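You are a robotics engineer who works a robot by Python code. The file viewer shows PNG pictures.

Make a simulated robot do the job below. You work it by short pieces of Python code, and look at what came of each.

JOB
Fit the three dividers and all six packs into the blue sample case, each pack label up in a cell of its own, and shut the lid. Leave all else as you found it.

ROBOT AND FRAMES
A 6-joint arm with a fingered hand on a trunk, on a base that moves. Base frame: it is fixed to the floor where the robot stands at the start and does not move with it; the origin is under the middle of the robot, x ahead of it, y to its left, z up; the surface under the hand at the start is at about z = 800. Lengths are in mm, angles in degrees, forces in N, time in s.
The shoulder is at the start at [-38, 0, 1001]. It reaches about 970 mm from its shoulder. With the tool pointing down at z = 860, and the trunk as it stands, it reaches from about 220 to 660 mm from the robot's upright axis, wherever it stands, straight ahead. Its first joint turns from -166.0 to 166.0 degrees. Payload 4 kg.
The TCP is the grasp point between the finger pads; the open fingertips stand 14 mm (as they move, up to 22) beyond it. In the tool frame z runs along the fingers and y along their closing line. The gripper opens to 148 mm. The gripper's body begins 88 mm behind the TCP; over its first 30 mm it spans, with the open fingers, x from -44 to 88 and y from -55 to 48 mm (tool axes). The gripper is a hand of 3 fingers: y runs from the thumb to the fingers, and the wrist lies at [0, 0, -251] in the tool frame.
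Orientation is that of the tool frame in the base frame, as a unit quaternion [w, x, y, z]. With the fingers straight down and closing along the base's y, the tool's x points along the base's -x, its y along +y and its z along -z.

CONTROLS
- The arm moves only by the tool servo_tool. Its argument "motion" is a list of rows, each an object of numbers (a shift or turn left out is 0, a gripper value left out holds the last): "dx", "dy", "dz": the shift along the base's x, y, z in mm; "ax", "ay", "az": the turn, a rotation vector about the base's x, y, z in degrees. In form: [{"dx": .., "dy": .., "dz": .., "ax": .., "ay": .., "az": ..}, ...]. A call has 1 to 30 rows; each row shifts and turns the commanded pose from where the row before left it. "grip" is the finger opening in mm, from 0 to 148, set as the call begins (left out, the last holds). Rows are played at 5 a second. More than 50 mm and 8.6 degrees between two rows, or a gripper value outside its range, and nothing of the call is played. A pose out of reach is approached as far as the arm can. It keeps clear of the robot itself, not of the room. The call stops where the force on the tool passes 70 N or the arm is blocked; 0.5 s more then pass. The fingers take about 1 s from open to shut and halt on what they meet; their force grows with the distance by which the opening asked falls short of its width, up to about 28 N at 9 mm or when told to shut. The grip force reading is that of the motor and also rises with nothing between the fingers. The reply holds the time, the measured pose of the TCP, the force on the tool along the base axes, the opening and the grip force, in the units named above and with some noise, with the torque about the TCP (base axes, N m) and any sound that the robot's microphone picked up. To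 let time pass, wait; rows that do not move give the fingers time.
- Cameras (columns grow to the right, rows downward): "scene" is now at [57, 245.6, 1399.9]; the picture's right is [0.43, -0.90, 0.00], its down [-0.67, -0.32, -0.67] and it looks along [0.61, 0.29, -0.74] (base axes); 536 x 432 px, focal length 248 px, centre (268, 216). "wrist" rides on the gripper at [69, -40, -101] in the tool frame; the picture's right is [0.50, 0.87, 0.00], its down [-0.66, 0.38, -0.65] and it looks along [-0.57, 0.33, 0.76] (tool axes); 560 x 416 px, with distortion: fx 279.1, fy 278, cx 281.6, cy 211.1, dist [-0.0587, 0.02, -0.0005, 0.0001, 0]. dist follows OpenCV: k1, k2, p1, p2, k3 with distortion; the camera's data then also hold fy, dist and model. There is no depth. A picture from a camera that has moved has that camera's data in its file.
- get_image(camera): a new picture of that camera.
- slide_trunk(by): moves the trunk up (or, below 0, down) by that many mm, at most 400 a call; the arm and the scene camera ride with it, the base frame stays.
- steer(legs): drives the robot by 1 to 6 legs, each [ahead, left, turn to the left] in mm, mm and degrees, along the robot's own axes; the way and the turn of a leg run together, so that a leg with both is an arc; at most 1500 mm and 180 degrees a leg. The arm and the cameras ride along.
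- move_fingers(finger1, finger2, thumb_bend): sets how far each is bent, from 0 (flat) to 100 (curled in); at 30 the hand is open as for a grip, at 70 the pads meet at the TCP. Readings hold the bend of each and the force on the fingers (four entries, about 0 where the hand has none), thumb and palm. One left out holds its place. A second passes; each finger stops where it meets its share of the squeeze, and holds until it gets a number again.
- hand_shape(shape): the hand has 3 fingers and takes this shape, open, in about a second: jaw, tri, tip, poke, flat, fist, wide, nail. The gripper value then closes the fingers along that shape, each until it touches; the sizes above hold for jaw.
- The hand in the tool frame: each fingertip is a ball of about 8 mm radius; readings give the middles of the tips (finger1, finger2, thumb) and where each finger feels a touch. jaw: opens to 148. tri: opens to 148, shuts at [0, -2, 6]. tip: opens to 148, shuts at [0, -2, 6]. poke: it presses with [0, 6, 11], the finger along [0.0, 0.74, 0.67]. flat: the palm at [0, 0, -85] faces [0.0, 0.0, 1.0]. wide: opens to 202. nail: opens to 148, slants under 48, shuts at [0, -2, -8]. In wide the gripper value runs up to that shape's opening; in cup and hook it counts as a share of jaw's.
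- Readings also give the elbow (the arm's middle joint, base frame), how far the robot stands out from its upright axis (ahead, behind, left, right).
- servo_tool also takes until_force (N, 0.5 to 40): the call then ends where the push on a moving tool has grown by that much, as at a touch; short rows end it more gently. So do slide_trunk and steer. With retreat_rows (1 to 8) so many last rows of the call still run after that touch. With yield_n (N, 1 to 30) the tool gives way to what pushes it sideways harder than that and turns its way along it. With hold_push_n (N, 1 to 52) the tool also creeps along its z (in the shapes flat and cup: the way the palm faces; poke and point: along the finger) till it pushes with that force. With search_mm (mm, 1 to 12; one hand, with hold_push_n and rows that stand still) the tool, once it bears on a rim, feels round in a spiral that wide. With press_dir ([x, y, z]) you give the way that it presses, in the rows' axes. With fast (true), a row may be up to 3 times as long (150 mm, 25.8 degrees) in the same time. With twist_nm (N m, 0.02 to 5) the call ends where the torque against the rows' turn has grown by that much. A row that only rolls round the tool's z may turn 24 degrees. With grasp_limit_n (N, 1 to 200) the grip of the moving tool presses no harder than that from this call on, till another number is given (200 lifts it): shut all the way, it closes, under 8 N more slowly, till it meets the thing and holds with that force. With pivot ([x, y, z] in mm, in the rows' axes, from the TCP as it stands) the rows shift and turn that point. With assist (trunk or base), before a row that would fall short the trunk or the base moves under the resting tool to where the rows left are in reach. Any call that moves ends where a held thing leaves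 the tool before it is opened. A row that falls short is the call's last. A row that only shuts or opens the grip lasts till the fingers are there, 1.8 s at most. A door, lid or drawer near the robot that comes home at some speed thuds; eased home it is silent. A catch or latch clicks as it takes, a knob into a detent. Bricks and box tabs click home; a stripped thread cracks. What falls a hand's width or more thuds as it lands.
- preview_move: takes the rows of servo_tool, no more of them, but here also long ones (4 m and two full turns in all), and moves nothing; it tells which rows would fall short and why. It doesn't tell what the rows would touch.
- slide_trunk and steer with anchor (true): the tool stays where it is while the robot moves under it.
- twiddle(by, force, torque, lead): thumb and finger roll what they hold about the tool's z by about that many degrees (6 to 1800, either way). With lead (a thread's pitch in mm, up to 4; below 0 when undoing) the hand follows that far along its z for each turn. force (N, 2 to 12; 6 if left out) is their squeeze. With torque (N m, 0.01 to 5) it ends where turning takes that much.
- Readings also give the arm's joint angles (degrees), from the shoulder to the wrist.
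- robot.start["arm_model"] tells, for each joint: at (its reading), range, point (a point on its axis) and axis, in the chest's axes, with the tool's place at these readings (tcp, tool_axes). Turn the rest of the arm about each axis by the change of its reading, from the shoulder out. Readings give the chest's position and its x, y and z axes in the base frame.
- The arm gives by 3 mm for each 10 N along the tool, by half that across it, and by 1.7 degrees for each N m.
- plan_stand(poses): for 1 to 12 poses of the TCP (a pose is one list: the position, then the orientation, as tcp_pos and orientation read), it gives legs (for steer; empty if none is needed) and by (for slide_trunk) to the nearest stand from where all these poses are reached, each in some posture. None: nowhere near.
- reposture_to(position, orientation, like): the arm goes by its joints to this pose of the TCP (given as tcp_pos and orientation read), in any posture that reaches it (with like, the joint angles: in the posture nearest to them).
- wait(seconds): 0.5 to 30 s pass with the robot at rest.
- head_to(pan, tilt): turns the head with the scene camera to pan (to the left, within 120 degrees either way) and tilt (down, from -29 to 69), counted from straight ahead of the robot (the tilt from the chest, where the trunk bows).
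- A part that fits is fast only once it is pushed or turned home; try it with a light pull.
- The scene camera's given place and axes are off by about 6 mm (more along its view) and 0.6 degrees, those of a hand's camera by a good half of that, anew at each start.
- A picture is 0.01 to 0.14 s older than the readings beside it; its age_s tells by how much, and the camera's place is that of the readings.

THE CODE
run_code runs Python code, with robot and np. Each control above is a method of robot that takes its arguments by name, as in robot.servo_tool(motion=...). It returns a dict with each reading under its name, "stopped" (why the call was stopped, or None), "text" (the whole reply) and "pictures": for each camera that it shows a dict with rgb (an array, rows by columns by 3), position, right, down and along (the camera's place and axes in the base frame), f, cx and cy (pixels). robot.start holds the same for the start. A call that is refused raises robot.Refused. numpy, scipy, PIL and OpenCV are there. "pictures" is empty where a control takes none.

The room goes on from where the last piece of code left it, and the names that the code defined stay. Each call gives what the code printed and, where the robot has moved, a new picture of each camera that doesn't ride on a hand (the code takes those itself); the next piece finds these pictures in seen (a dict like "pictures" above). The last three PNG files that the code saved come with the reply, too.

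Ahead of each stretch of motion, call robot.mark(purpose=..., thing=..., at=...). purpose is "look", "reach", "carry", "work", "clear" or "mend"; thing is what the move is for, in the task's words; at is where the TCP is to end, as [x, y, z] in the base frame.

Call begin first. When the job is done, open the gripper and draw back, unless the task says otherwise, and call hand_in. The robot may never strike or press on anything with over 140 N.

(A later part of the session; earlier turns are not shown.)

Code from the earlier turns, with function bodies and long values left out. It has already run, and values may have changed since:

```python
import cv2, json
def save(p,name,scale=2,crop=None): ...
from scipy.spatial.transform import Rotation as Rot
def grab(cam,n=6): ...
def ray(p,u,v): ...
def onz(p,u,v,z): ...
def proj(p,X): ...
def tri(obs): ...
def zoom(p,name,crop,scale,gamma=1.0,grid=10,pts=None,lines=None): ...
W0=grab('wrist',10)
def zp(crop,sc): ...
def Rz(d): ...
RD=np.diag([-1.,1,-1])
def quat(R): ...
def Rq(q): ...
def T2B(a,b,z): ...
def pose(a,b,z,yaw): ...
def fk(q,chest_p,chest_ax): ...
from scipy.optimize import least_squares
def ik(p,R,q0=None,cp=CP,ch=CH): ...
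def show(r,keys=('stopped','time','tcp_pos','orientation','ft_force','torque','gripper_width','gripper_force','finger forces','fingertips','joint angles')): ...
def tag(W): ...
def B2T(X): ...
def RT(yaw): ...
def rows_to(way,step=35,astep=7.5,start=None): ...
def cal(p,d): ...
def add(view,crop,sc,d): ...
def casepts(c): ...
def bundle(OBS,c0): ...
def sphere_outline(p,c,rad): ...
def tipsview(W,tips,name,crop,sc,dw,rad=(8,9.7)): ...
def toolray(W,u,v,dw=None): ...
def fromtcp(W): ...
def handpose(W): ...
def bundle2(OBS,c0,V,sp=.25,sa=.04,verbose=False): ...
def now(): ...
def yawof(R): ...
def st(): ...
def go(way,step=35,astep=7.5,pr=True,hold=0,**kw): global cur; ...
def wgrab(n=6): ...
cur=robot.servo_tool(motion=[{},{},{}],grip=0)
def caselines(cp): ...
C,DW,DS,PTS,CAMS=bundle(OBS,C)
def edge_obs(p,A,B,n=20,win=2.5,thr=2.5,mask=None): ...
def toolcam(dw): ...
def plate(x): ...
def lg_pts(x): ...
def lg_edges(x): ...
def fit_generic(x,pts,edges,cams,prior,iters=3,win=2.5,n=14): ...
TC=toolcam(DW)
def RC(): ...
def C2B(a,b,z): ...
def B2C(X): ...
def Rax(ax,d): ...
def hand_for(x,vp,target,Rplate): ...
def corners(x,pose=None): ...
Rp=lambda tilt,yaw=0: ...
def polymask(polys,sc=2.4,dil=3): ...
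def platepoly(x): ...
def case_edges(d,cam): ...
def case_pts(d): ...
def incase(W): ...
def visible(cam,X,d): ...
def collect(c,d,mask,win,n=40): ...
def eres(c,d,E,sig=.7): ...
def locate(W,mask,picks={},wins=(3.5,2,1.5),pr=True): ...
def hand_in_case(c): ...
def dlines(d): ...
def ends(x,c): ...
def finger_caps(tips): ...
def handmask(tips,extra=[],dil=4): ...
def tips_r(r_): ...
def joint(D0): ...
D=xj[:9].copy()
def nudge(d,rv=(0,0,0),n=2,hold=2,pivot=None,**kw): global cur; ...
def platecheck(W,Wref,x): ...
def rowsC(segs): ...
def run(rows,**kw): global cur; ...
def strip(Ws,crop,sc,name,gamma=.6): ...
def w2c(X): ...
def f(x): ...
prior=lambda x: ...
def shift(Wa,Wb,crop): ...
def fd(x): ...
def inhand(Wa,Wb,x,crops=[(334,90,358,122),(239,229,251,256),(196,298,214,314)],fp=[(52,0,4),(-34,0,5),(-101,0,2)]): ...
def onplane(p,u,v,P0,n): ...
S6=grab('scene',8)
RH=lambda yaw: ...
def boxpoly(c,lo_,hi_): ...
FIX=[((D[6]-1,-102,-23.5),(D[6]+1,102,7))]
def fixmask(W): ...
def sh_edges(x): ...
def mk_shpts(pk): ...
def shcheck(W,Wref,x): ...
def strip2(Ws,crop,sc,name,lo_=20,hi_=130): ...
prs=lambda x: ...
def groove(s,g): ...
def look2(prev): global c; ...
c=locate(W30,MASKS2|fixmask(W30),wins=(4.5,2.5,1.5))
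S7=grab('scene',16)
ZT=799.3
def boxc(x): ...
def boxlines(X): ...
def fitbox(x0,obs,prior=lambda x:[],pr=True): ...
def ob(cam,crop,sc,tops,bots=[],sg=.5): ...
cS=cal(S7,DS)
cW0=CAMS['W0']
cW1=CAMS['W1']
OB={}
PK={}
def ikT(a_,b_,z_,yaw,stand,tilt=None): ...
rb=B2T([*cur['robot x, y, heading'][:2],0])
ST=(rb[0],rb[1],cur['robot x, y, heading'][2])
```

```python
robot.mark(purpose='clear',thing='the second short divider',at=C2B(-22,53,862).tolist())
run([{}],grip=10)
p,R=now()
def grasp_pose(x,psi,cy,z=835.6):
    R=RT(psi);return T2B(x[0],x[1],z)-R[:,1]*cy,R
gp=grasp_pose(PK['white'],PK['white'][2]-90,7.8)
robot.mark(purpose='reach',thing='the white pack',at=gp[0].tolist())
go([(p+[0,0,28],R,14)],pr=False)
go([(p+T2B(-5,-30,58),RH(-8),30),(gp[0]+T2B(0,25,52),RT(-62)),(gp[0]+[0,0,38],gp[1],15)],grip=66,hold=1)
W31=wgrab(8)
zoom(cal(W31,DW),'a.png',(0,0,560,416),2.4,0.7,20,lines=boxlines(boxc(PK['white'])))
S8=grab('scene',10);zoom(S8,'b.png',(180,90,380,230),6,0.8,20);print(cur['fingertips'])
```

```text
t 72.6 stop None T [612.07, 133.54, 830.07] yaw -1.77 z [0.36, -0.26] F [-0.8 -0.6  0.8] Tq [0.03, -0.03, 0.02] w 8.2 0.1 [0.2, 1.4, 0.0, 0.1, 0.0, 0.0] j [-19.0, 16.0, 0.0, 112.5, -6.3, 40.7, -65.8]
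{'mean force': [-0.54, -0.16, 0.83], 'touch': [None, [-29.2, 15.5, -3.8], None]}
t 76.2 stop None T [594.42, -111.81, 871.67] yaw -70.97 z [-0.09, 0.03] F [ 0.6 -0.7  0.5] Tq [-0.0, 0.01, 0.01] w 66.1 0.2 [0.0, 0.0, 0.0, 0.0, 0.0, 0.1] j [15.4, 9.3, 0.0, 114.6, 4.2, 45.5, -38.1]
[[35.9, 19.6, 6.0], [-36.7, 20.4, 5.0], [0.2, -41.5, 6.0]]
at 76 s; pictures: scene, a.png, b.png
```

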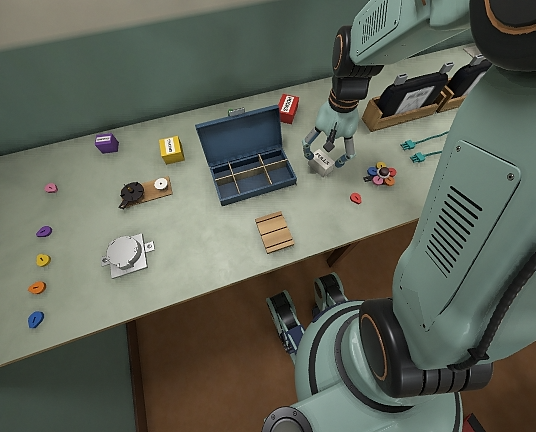

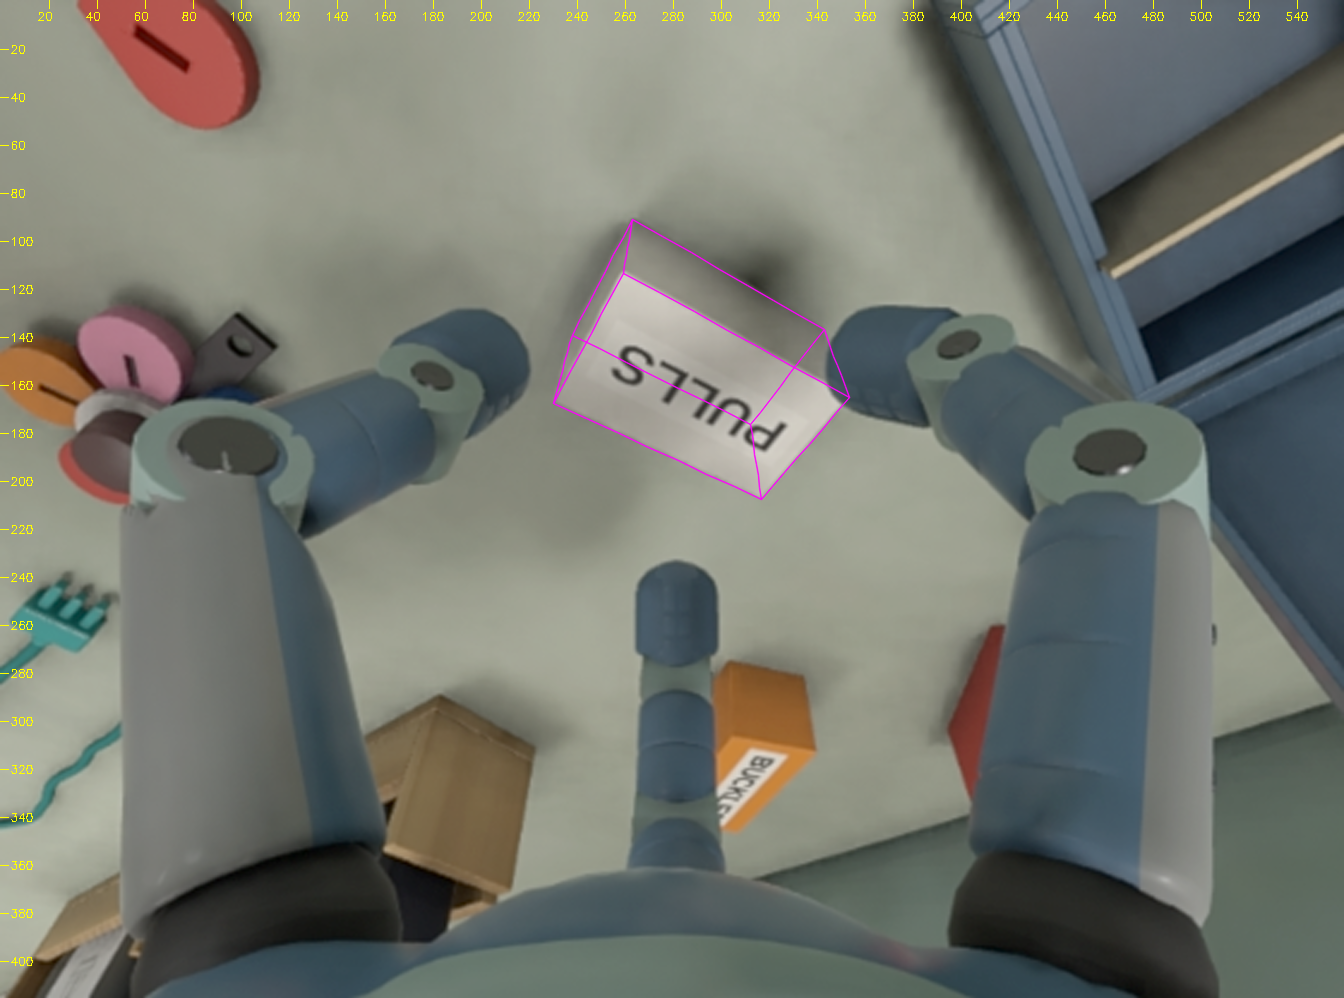

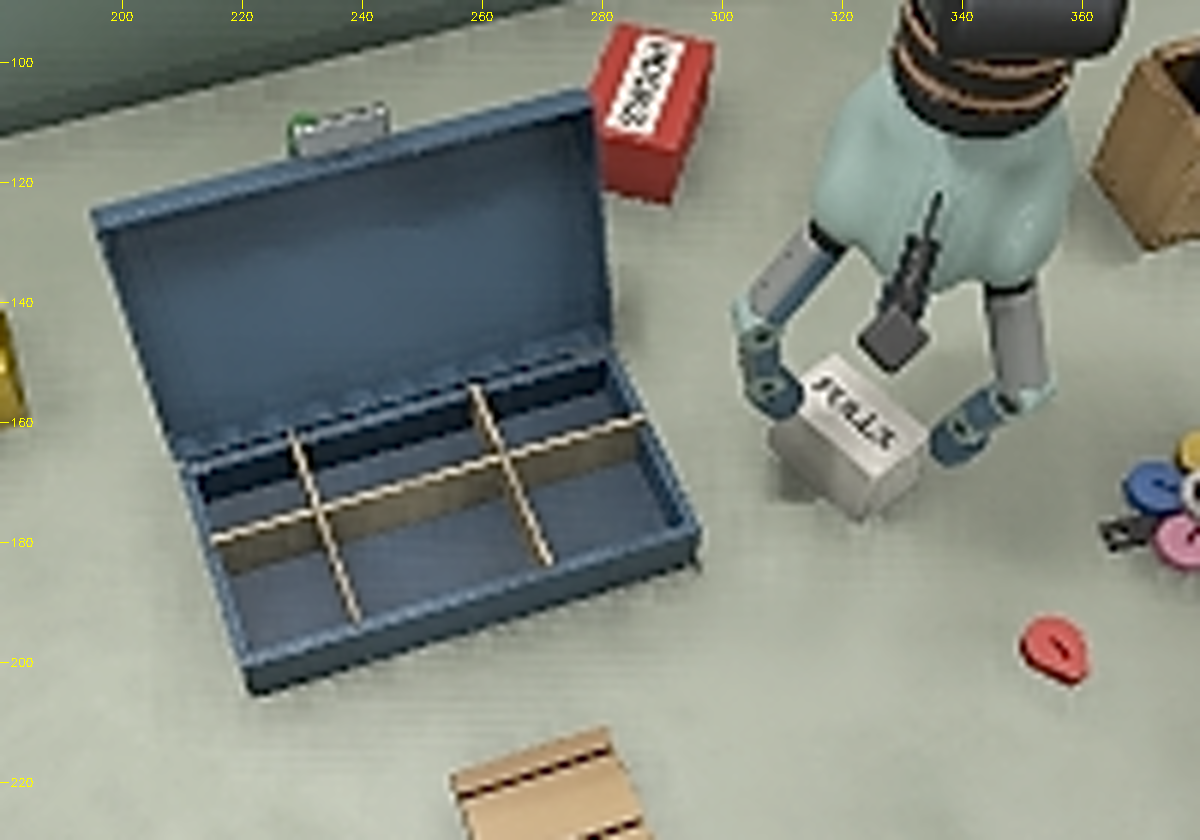

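```python
go([(gp[0],gp[1],13)],hold=1)
W32=wgrab(6)
run([{},{}],grip=0,grasp_limit_n=12);print(cur['fingertips'],cur['bend'])
W33=wgrab(8)
zoom(cal(W32,DW),'a.png',(140,80,440,300),4,0.7,20,lines=boxlines(boxc(PK['white'])))
zoom(cal(W33,DW),'b.png',(140,80,440,300),4,0.7,20,lines=boxlines(boxc(PK['white'])))
```

```text
t 77.3 stop None T [593.97, -114.16, 836.42] yaw -70.78 z [-0.13, -0.06] F [ 0.4 -0.3  0. ] Tq [-0.01, -0.03, 0.0] w 66.1 0.1 [0.0, 0.0, 0.1, 0.0, 0.0, 0.0] j [15.2, 12.8, 0.0, 116.6, 4.6, 39.9, -38.5]
t 79.0 stop None T [594.25, -114.29, 836.13] yaw -70.78 z [-0.12, -0.06] F [-0.1  0.4  0.6] Tq [-0.01, 0.04, 0.0] w 38.1 12.0 [8.9, 9.1, 0.0, 0.0, 9.5, 0.0] j [15.2, 12.8, 0.0, 116.6, 4.6, 39.9, -38.5]
{'mean force': [-0.1, 0.1, 0.05], 'touch': [[18.5, 12.7, 4.8], [-19.6, 13.0, 4.7], [0.4, -19.5, 5.2]]}
[[23.5, 13.4, 4.6], [-24.0, 14.8, 5.0], [-0.1, -23.9, 4.5]] [60.0, 60.0, 61.0]
at 79 s; pictures: scene, a.png, b.png
```

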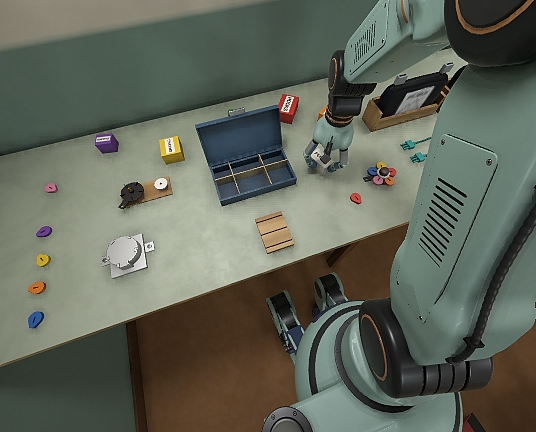

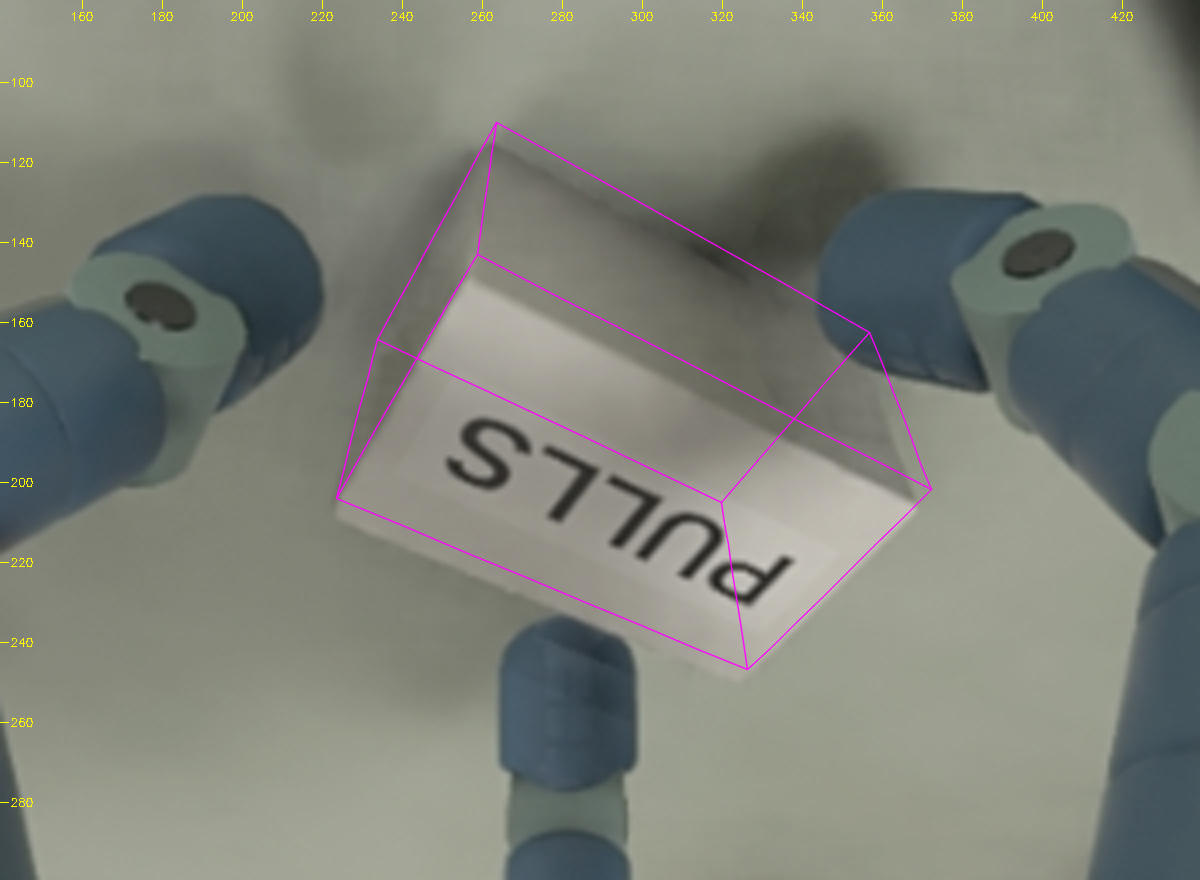

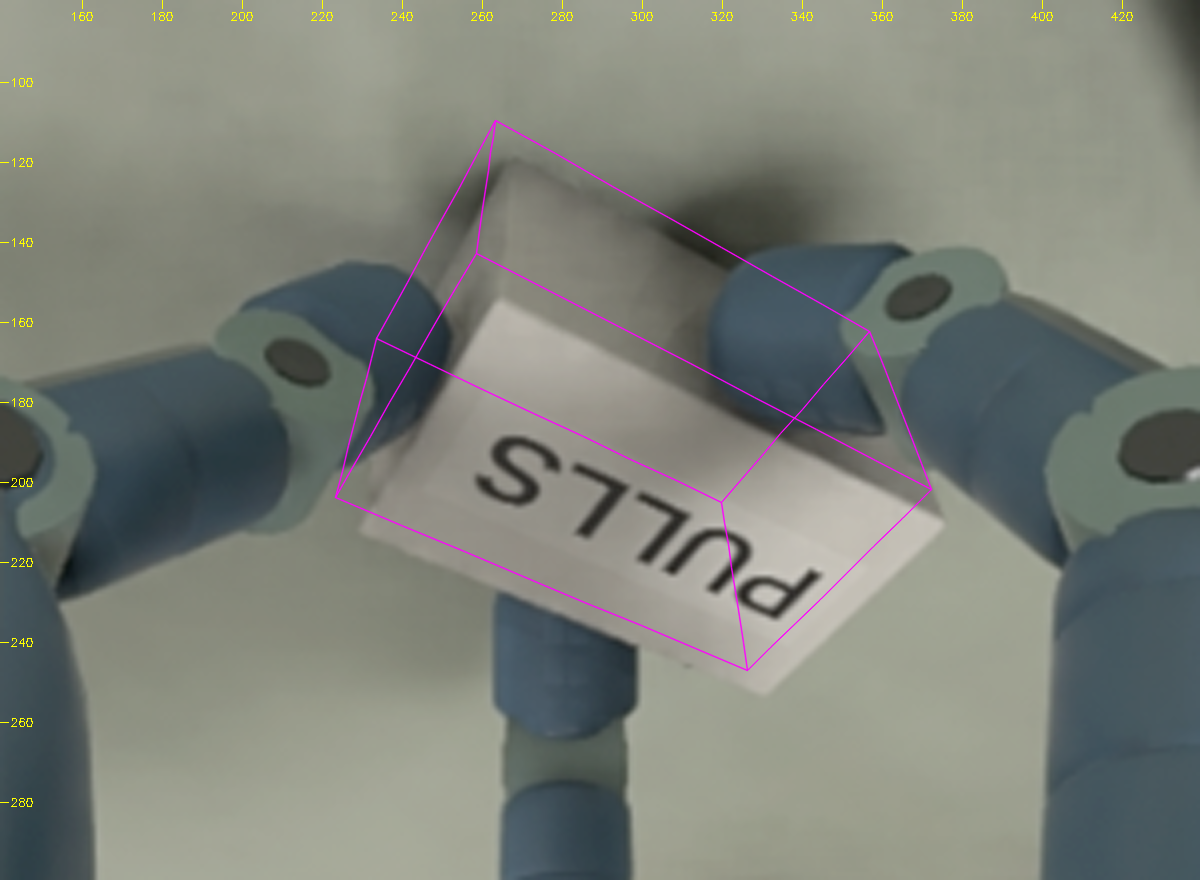

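```python
CELL={'BR':(29.05,-67.15),'BM':(29.05,9.0),'BL':(29.05,76.15),'FR':(-21.15,-67.15),'FM':(-21.15,9.0),'FL':(-21.15,76.15)}
robot.mark(purpose='carry',thing='the white pack',at=C2B(29,-78,848).tolist())
p,R=now()
go([(p+[0,0,16],R,8),(p+T2B(3,8,48),RT(-66),25),(C2B(8,-82,886),RH(-8)),(C2B(29,-78,876),RH(0),12)],astep=8.3,hold=2)
W34=wgrab(10)
zoom(cal(W34,DW),'a.png',(0,0,560,416),2.4,0.7,20,lines=caselines(casepts(C)))
zoom(W34,'b.png',(210,100,400,270),7,0.8,10)
print(cur['fingertips'])
```

```text
t 82.5 stop None T [657.13, 0.87, 876.33] yaw -2.01 z [-0.08, 0.2] F [-0.1 -0.6  0.3] Tq [-0.01, -0.0, 0.01] w 38.6 12.0 [9.5, 10.1, 0.0, 0.0, 8.1, 0.0] j [-0.9, 14.2, 0.0, 104.9, 0.0, 49.6, -88.1]
{'mean force': [0.06, -0.11, -0.57], 'touch': [[17.8, 14.0, 4.7], [-19.1, 14.1, 5.7], [-0.4, -18.2, 5.4]]}
[[23.9, 14.2, 5.3], [-24.0, 14.8, 5.0], [-0.1, -23.9, 4.5]]
at 83 s; pictures: scene, a.png, b.png
```

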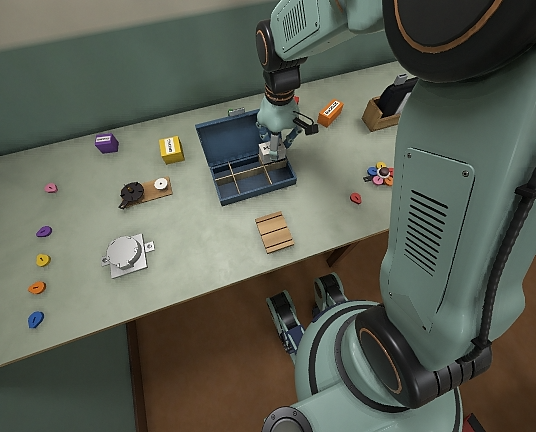

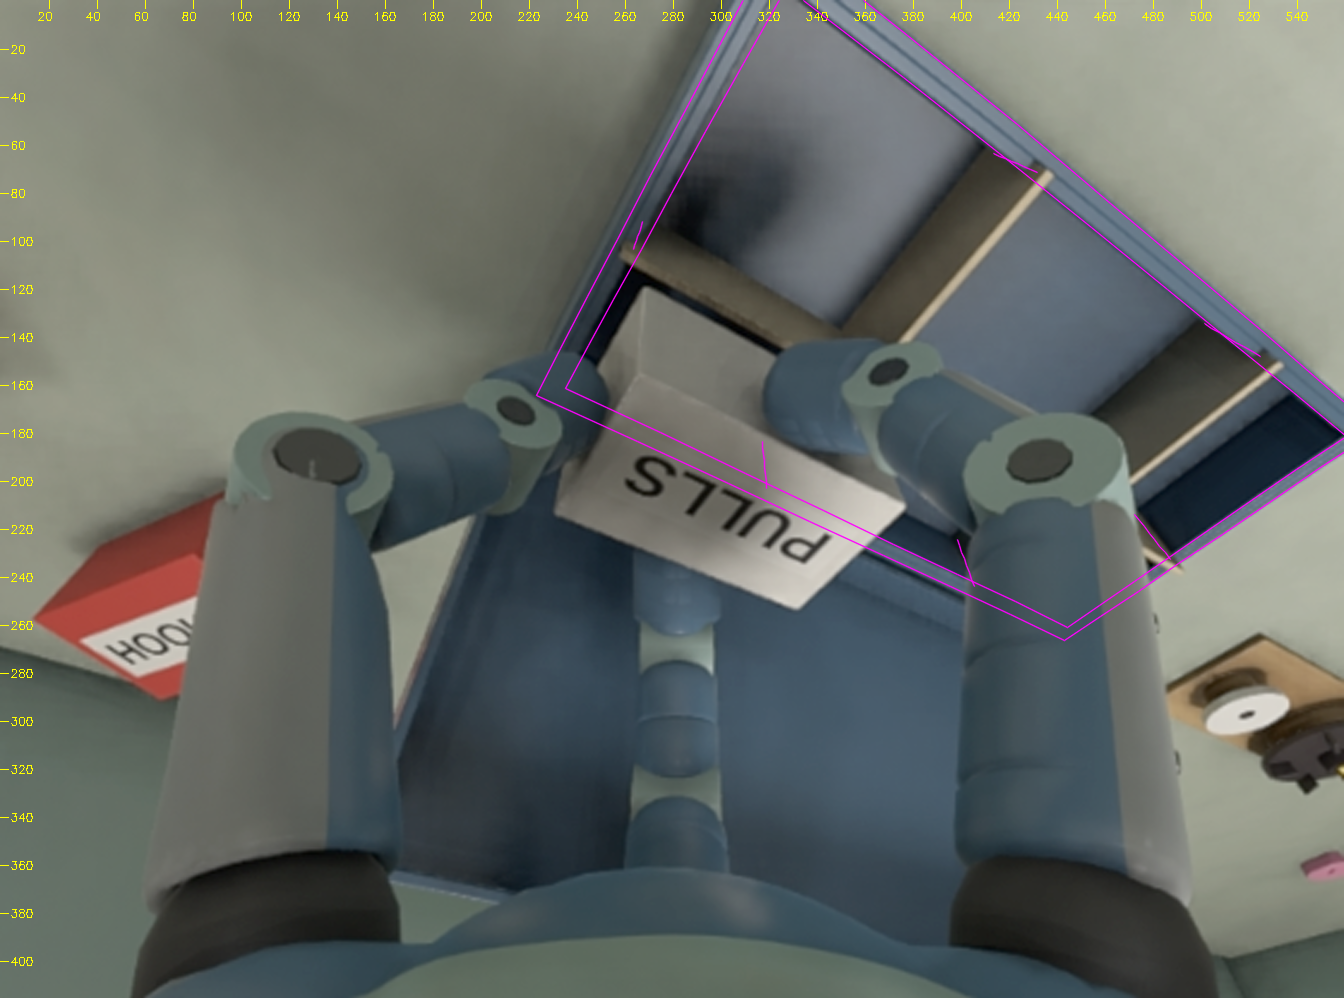

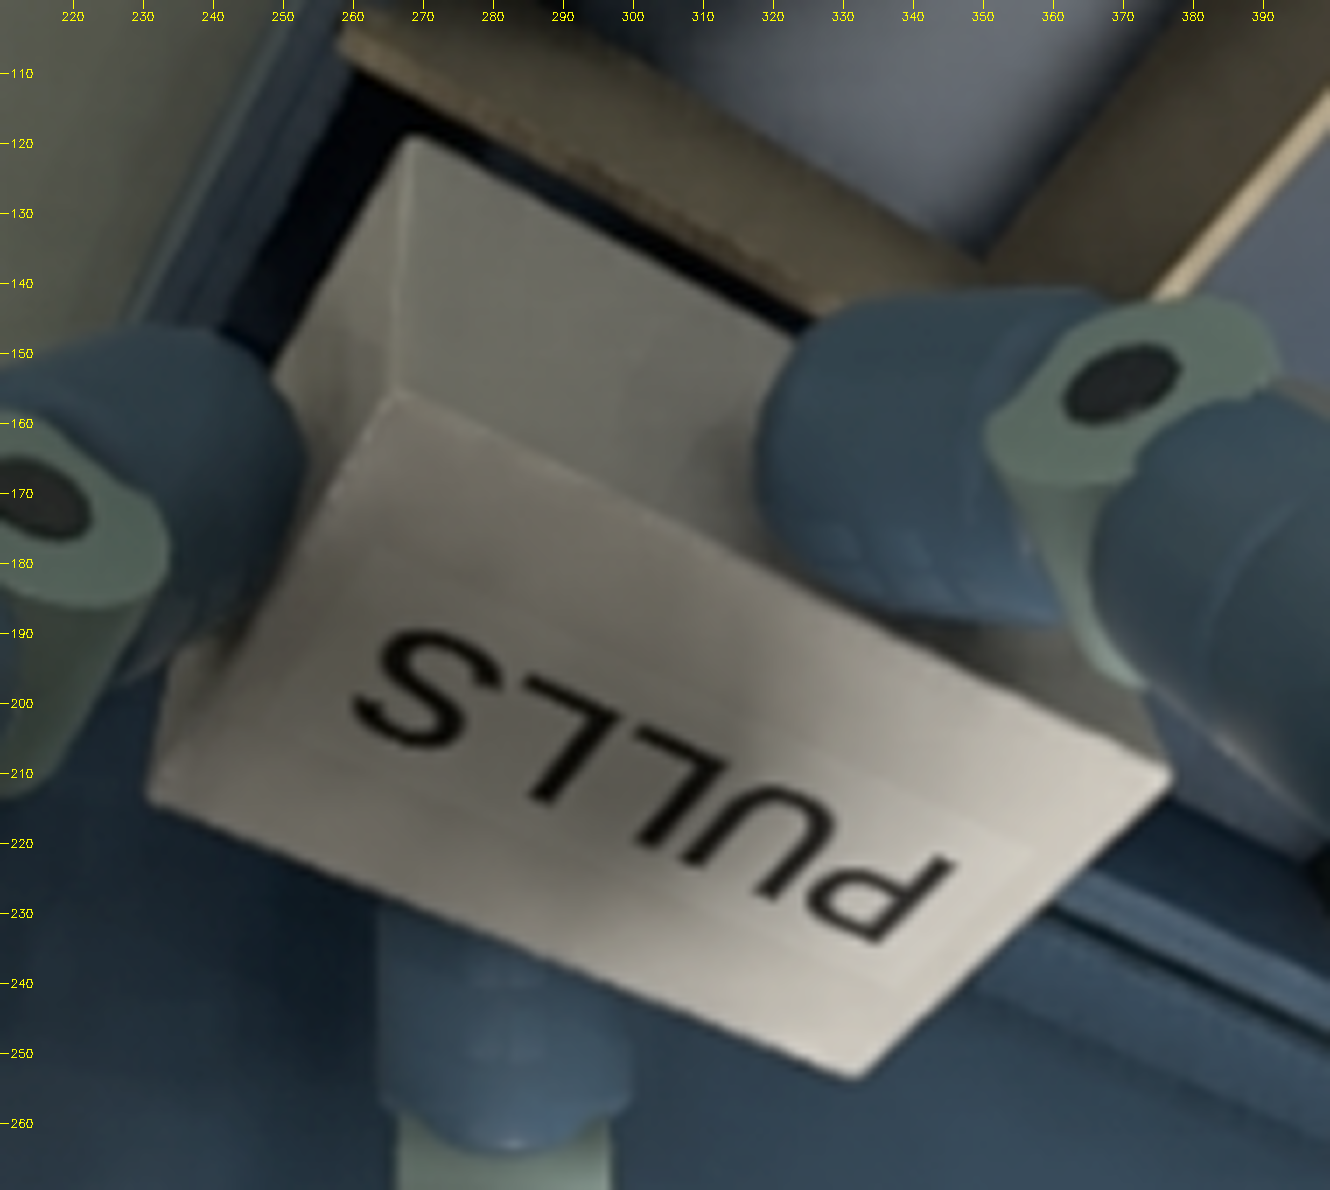

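```python
SG={'+-':(1,-1,0),'++':(1,1,0),'-+':(-1,1,0),'--':(-1,-1,0),'+-b':(1,-1,1),'++b':(1,1,1),'--b':(-1,-1,1),'-+b':(-1,1,1)}
def pk_pt(x,s):
    Q=Rot.from_rotvec(np.radians(x[3:6])).as_matrix();return x[:3]+Q@(np.array(s)*[x[6]/2,x[7]/2,x[8]])
def pk_lines(x,ph=np.zeros(3),Rh=np.eye(3)):
    X=np.array([ph+Rh@pk_pt(x,SG[k]) for k in('++','+-','--','-+','++b','+-b','--b','-+b')]);return boxlines(X)
def fitpack(picks,dims,cy=0,z0=-2,edges=[]):
    x=np.r_[0,cy,z0,0,0,0,dims]
    def f(x):
        r=list(np.ravel([(proj(TC,pk_pt(x,SG[k]))[0]-uv)/.4 for k,uv in picks.items()]))
        for k1,k2,uv in edges:
            q=proj(TC,np.linspace(pk_pt(x,SG[k1]),pk_pt(x,SG[k2]),60));i=min(np.argmin(np.linalg.norm(q-uv,axis=1)),58);t=q[i+1]-q[i];t/=np.linalg.norm(t)
            r.append(((q[i]-uv)@[-t[1],t[0]])/.4)
        return np.r_[r,(x[6:]-dims)/.3,x[3:5]/4,(x[2]-z0)/2]
    s=least_squares(f,x);sd=np.sqrt(np.diag(np.linalg.inv(s.jac.T@s.jac)))
    print('pack',np.round(s.x,2).tolist(),'sd',np.round(sd[:6],2).tolist(),'rms %.2f'%np.sqrt((s.fun**2).mean()));return s.x
def packmask(x):
    X=np.array([pk_pt(x,s) for s in SG.values()]);return cv2.convexHull((proj(TC,X)*2.4).astype(np.float32))[:,0]
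def packstate(W,x,cell,wins=(6,3,1.5),img='a.png'):
    global c
    m=handmask(cur['fingertips'],[packmask(x)],dil=3)|fixmask(W)
    c=locate(W,m,wins=wins);ph,Rh=hand_in_case(c)
    Q=Rh@Rot.from_rotvec(np.radians(x[3:6])).as_matrix();bot=ph+Rh@pk_pt(x,(0,0,1))
    yaw=(np.degrees(np.arctan2(Q[1,0],Q[0,0]))+45)%90-45
    print('bottom centre',np.round(bot,2).tolist(),'err',np.round(bot[:2]-CELL[cell],2).tolist(),'yaw %.2f'%yaw,'down',np.round(np.degrees(Q[:2,2]),2).tolist(),'hand',ph)
    if img: zoom(c,img,(0,0,560,416),2.4,0.7,20,lines=dlines(D)[:2]+[[(D[6],-102,6.5),(D[6],102,6.5)],[(-52,D[7],6.5),(52,D[7],6.5)],[(-52,D[8],6.5),(52,D[8],6.5)]]+pk_lines(x,ph,Rh))
    return bot,yaw,np.degrees(Q[:2,2]),ph
z=zp((210,100),7)
XP=fitpack({'+-':z(400,392),'++':z(1177,776),'-+':z(855,1083),'--':z(144,800),'+-b':z(413,133)},[37,60.8,36.3],11,-2.5)
bot,yaw,dn,ph=packstate(W34,XP,'BR')
```

```text
pack [0.19, 12.4, -1.99, 1.15, 0.16, 0.18, 36.97, 60.75, 36.38] sd [0.33, 0.24, 0.49, 0.34, 0.38, 0.26] rms 0.41
loc [0.6, 0.12, 0.84, -0.01, 0.09, -0.02] n 125 rms 0.62 [(0, 22, 0.14), (1, 26, -0.1), (2, 23, 0.04), (6, 5, -0.11), (7, 14, 0.23), (9, 16, -0.18), (11, 13, -0.05)]
bottom centre [26.97, -65.15, 14.54] err [-2.08, 2.0] yaw -0.12 down [-0.27, -0.89] hand [ 27.3 -77.   48.9]
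at 83 s; pictures: a.png
```

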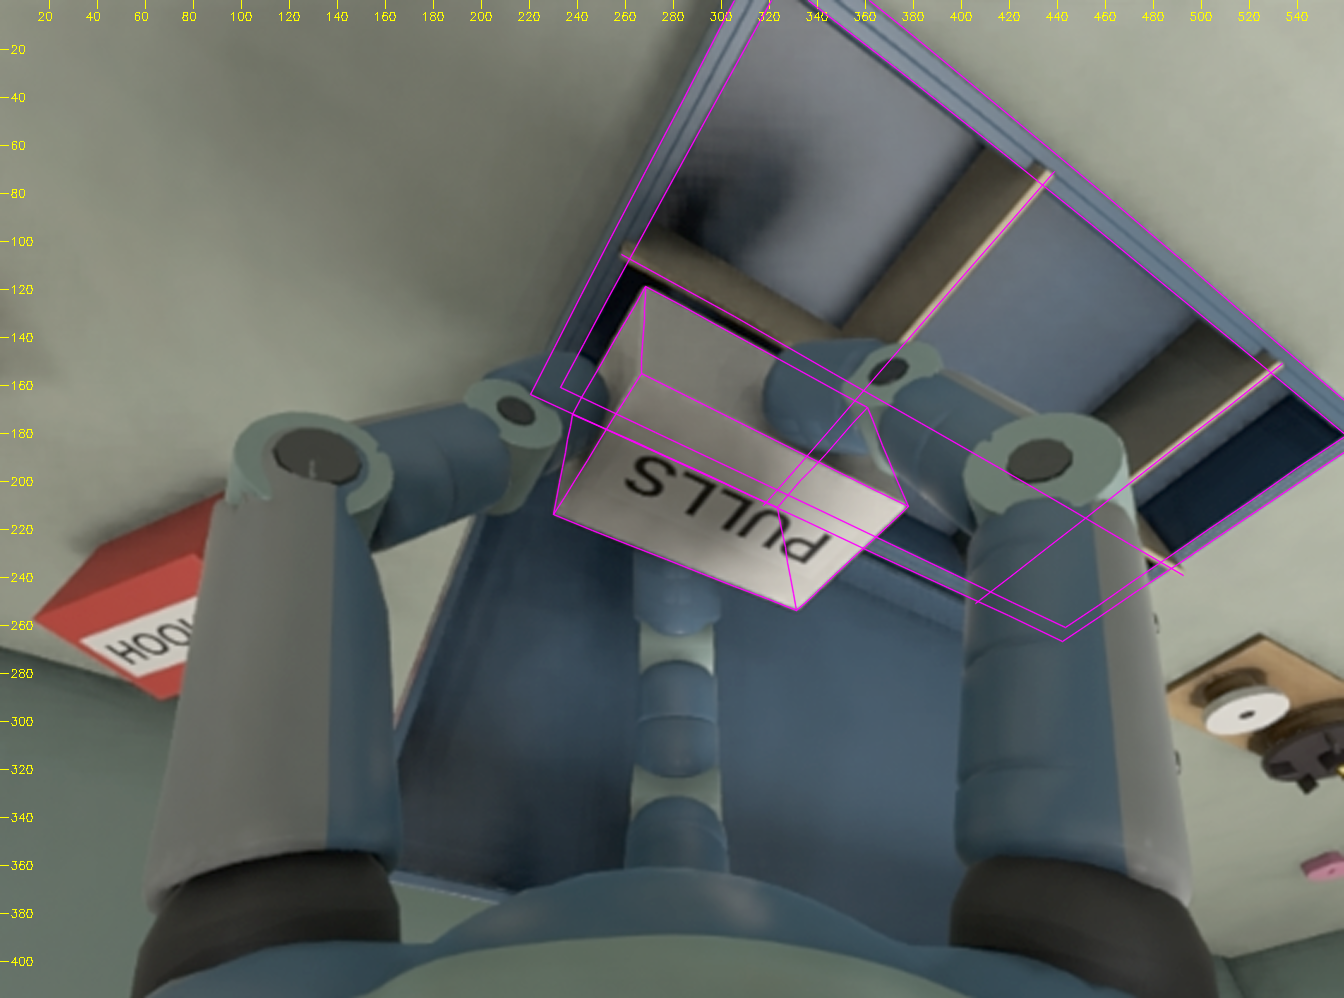

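```python
def lower(cell,bot,yaw,dn,ph,zend,fix_tilt=False,uf=3):
    err=np.array(CELL[cell])-bot[:2];d1=max(1,bot[2]-9.5);d2=ph[2]-zend-d1
    rv=[-dn[1],dn[0],-yaw] if fix_tilt else [0,0,-yaw if abs(yaw)>.4 else 0]
    run(rowsC([([err[0],err[1],-d1],rv,2),([0,0,-5],[0,0,0],2),([0,0,-(d2-5)],[0,0,0],int(np.ceil((d2-5)/4))),([0,0,0],[0,0,0],1)]),until_force=uf,pivot=(RC()@(bot-ph)).tolist())
lower('BR',bot+[0,.2,0],yaw,dn,ph,20.5)
W35=wgrab(8);_=packstate(W35,XP,'BR')
```

```text
t 85.5 stop stopped in row 10: the force on the tool changed by as much as was asked; the commanded pose now lies on the row's line, as far along as the tool got T [660.54, -1.61, 848.91] yaw -2.02 z [-0.08, 0.32] F [ 0.  -0.1  1.2] Tq [0.01, 0.03, -0.02] w 37.8 11.9 [12.9, 11.3, 0.1, 0.0, 7.3, 0.0] j [-0.5, 17.1, 0.0, 105.6, 0.2, 46.2, -88.5]
{'touch': [[18.5, 14.1, 5.5], [-18.9, 14.0, 4.9], [0.1, -17.9, 5.1]], 'stopped in row 10': "the force on the tool changed by as much as was asked; the commanded pose now lies on the row's line, as far along as the tool got"}
loc [0.71, 0.01, 0.13, 0.04, -0.01, -0.04] n 94 rms 0.36 [(0, 20, -0.05), (1, 22, 0.1), (2, 17, 0.07), (6, 6, -0.18), (7, 8, 0.22), (8, 6, 0.13), (9, 9, -0.18)]
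bottom centre [29.98, -67.93, -12.47] err [0.93, -0.78] yaw -0.19 down [-0.27, -0.88] hand [ 30.3 -79.8  21.9]
at 86 s; pictures: scene, a.png
```

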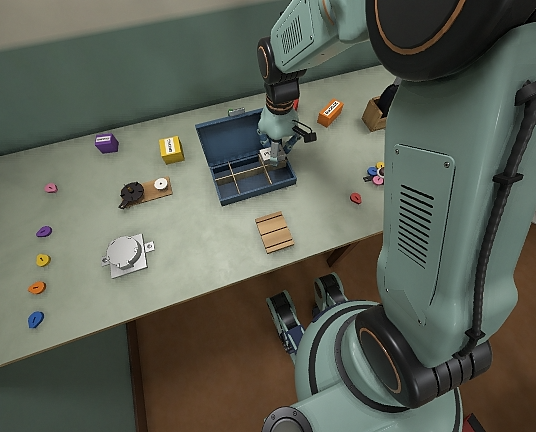

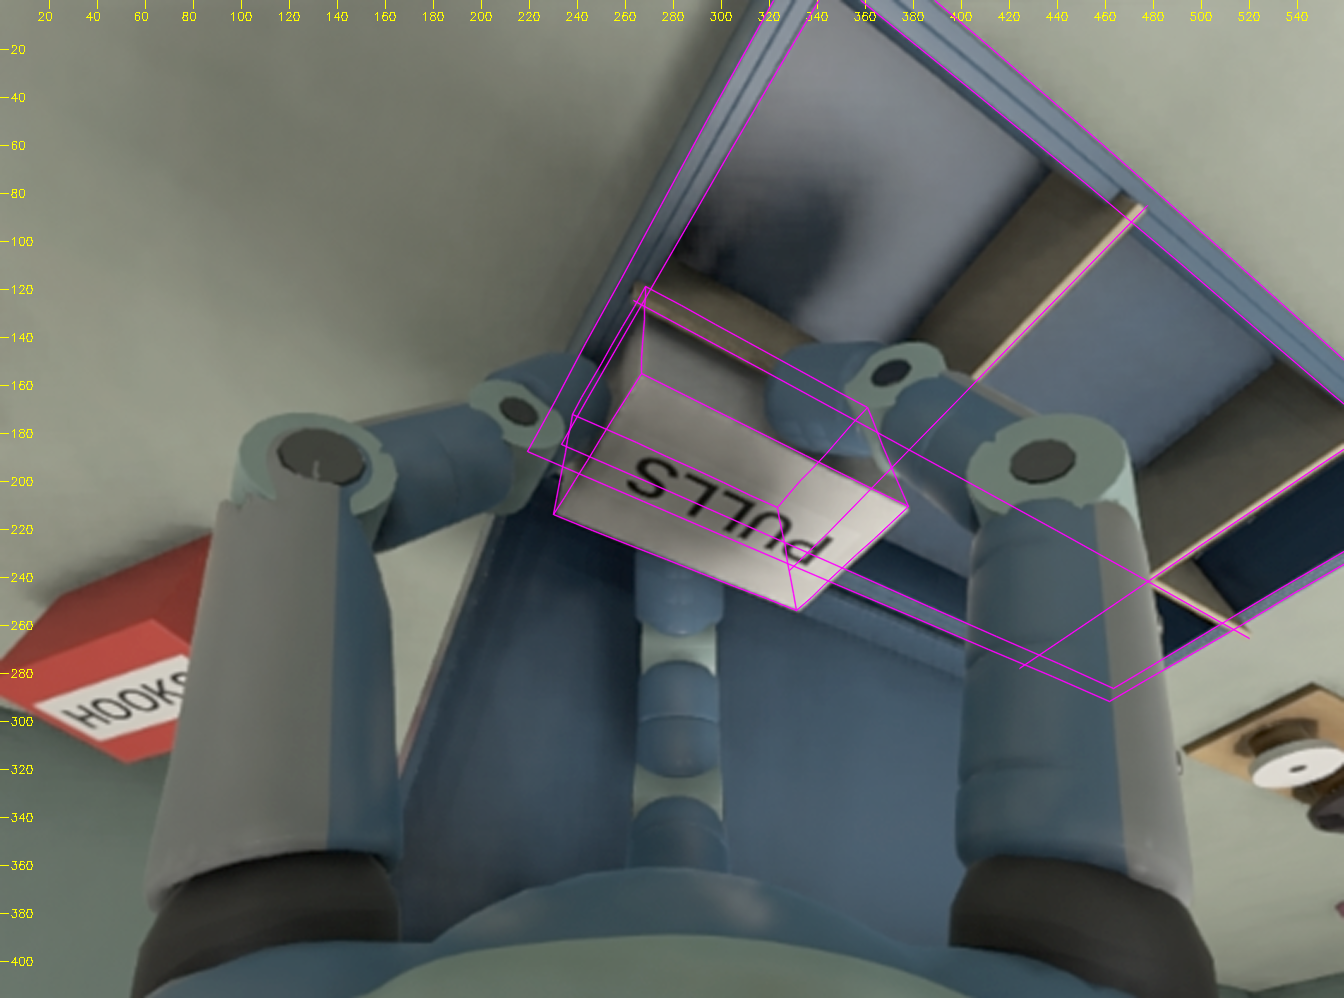

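```python
print('holder',[B2T(onz(cS,u_,v_,z_)) for u_,v_,z_ in((370,131,800),(362,114,860),(371,99,860))])
robot.mark(purpose='clear',thing='the white pack',at=C2B(25,-80,885).tolist())
run(rowsC([([0,0,1],[0,0,0],1),([0,0,0],[0,0,0],1)]),grip=52)
Wr=wgrab(6);zoom(Wr,'c.png',(140,60,440,300),3.5,0.7,20)
p,R=now()
gp=grasp_pose(PK['orange'],PK['orange'][2],-8.5,836.6)
robot.mark(purpose='reach',thing='the orange pack',at=gp[0].tolist())
go([(p+T2B(-2,0,14),R,14),(p+T2B(-22,-25,38),RH(-3),25)],pr=False)
go([(T2B(645,-110,895),RH(-22)),(gp[0]+T2B(-20,10,50),RT(-56)),(gp[0]+[0,0,36],gp[1],15)],grip=84,hold=1)
W36=wgrab(8)
zoom(cal(W36,DW),'a.png',(0,0,560,416),2.4,0.7,20,lines=boxlines(boxc(PK['orange'])))
S8=grab('scene',10);zoom(S8,'b.png',(180,60,400,230),5.5,0.8,20);print(cur['fingertips'])
```

```text
holder [array([ 664.8, -314.2,  800. ]), array([ 686.4, -275.1,  860. ]), array([ 730.3, -331.7,  860. ])]
t 86.4 stop None T [660.41, -1.57, 848.84] yaw -2.03 z [-0.05, 0.3] F [-0.5 -0.6  1. ] Tq [-0.03, 0.05, 0.02] w 52.5 0.2 [0.1, 0.1, 0.0, 0.0, 0.0, 0.0] j [-0.5, 17.0, 0.0, 105.6, 0.2, 46.1, -88.5]
t 90.1 stop None T [766.69, -219.69, 873.29] yaw -59.20 z [-0.17, 0.16] F [-0.1  0.4 -0.4] Tq [0.02, -0.03, -0.02] w 83.8 0.0 [0.0, 0.0, 0.0, 0.1, 0.1, 0.0] j [20.6, 36.9, 0.0, 65.8, 4.3, 66.9, -53.7]
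[[42.5, 25.3, 6.2], [-42.4, 25.0, 5.7], [0.0, -49.5, 5.7]]
at 90 s; pictures: scene, c.png, a.png, b.png
```

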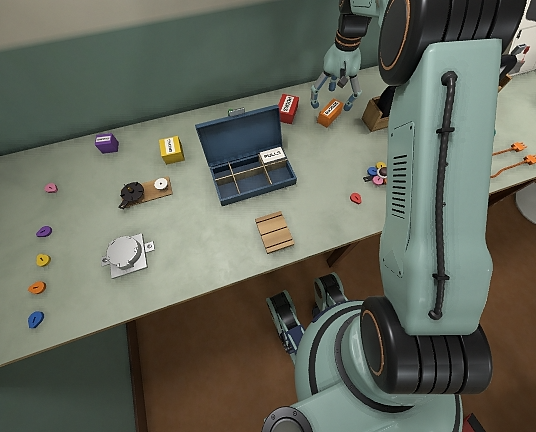

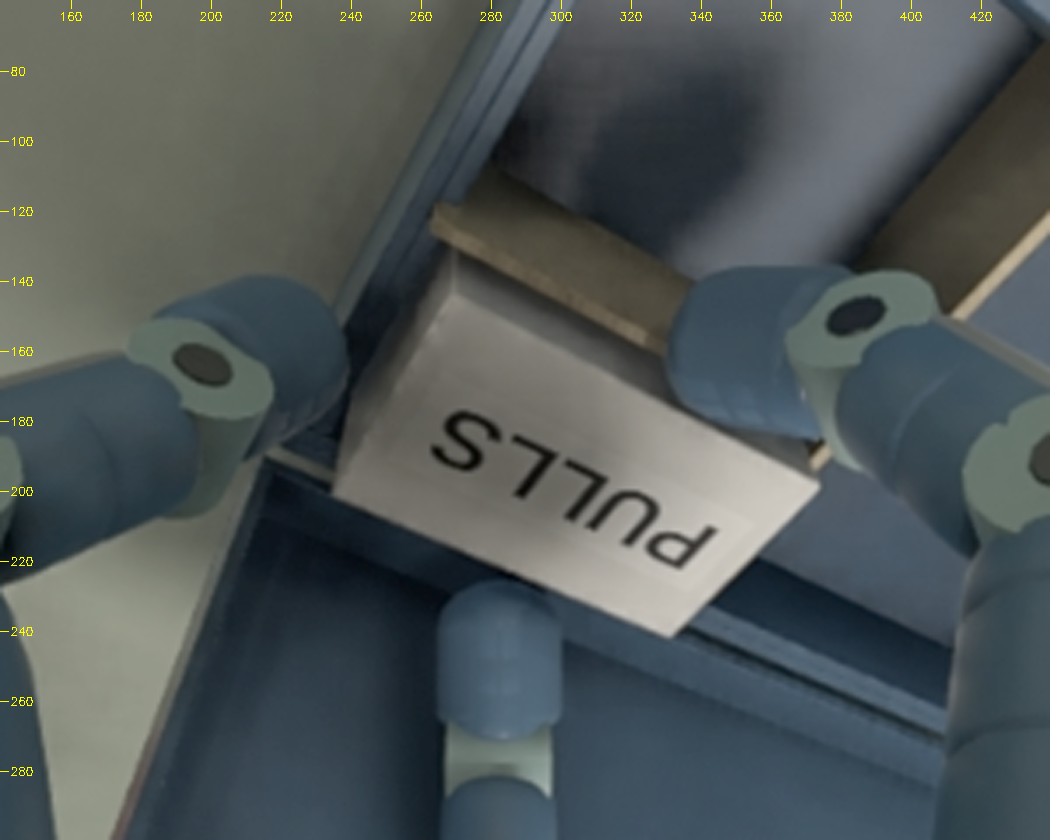

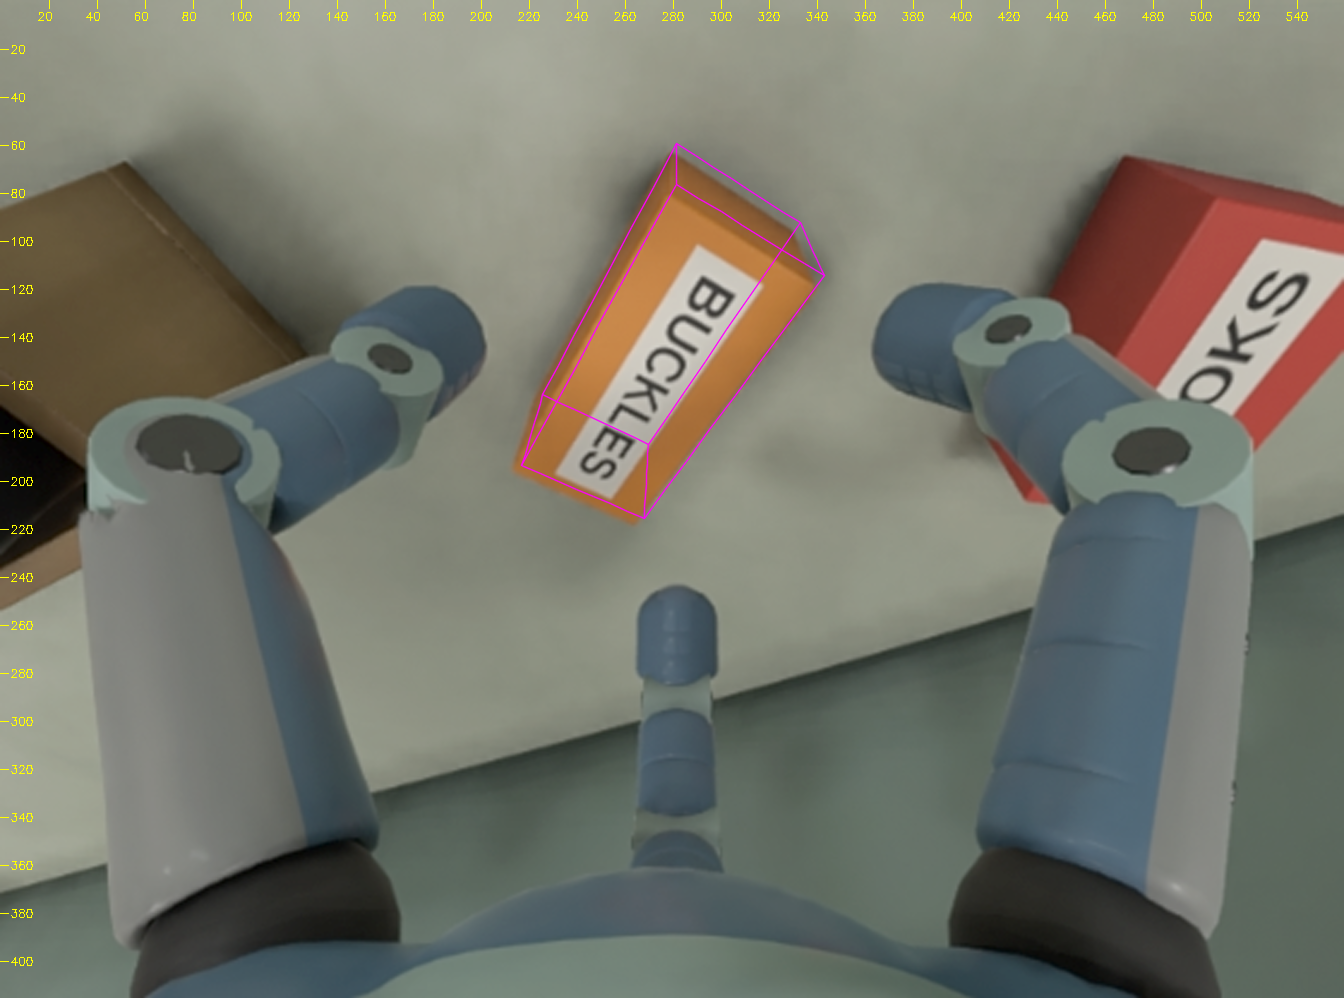

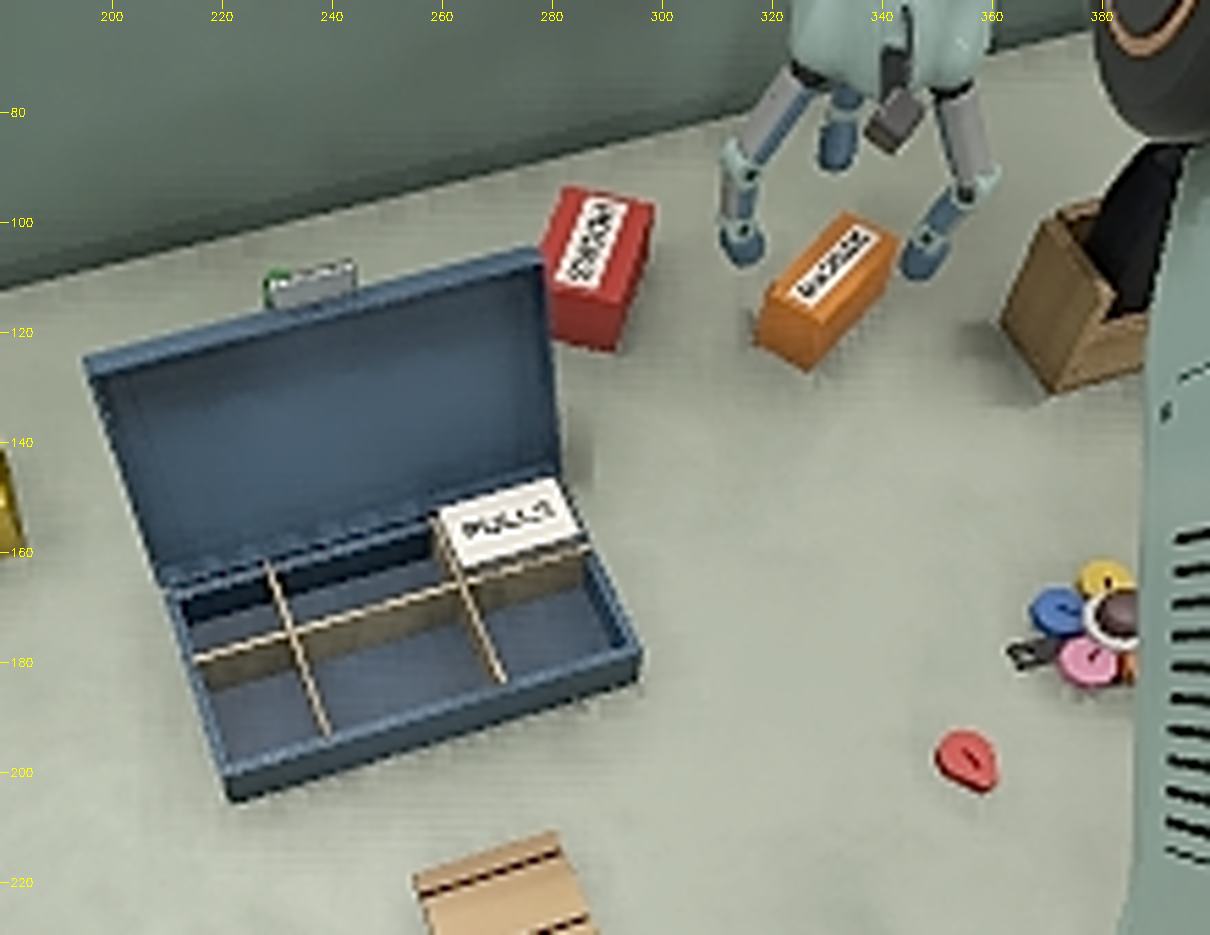

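```python
def toolfit(picks,dims,W,cy):
    # pack standing level on the table, seen from the hover
    z0=W['tcp'][2]-(ZT+dims[2]);x=np.r_[0,cy,z0,0,0,0,dims]
    def mk(y): return np.r_[y[:3],0,0,y[3],dims]
    f=lambda y:np.r_[np.ravel([(proj(TC,pk_pt(mk(y),SG[k]))[0]-uv)/.5 for k,uv in picks.items()]),(y[2]-z0)/1.2]
    s=least_squares(f,[0,cy,z0,0]);print('in tool',np.round(s.x,2).tolist(),'z0',round(z0,1),'rms %.2f'%np.sqrt((s.fun**2).mean()));return s.x
def descend(y,W,cy,ztop=-1.0):
    d=RC().T@W['R']@np.array([y[0],y[1]-cy,0]);dz=y[2]-ztop
    run(rowsC([([d[0],d[1],-12],[0,0,-y[3]],2),([0,0,-(dz-12)],[0,0,0],int(np.ceil((dz-12)/10))),([0,0,0],[0,0,0],1)]))
z=zp((0,0),2.4)
y=toolfit({'+-':z(672,195),'++':z(816,287),'-+':z(637,526),'--':z(513,471),'+-b':z(673,155)},[80.8,37,36.3],W36,-8.5)
descend(y,W36,-8.5)
run([{},{}],grip=0,grasp_limit_n=12);print(cur['fingertips'],cur['bend'])
W37=wgrab(8);zoom(W37,'b.png',(140,60,440,300),4,0.7,20)
```

```text
in tool [-4.34, -4.79, 37.22, 1.07] z0 37.7 rms 1.11
t 91.6 stop None T [773.04, -220.58, 834.77] yaw -60.10 z [-0.3, 0.1] F [-0.5  0.4 -1.1] Tq [0.01, -0.02, 0.04] w 83.8 0.0 [0.0, 0.0, 0.0, 0.0, 0.0, 0.0] j [20.3, 40.2, 0.0, 66.0, 4.4, 63.5, -52.7]
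t 93.5 stop None T [773.13, -220.74, 834.71] yaw -60.11 z [-0.28, 0.09] F [-0.4 -0.9  0. ] Tq [0.02, 0.02, 0.0] w 47.7 11.7 [4.6, 3.3, 0.0, 0.0, 7.8, 0.0] j [20.3, 40.2, 0.0, 66.0, 4.4, 63.5, -52.7]
{'mean force': [-0.32, -0.05, 0.13], 'touch': [[25.9, 10.2, 6.3], [-25.6, 11.5, 4.9], [0.7, -26.2, 6.7]]}
[[25.4, 16.9, 5.1], [-25.7, 17.2, 4.2], [-0.5, -32.2, 5.8]] [58.0, 58.0, 57.0]
at 94 s; pictures: scene, b.png
```

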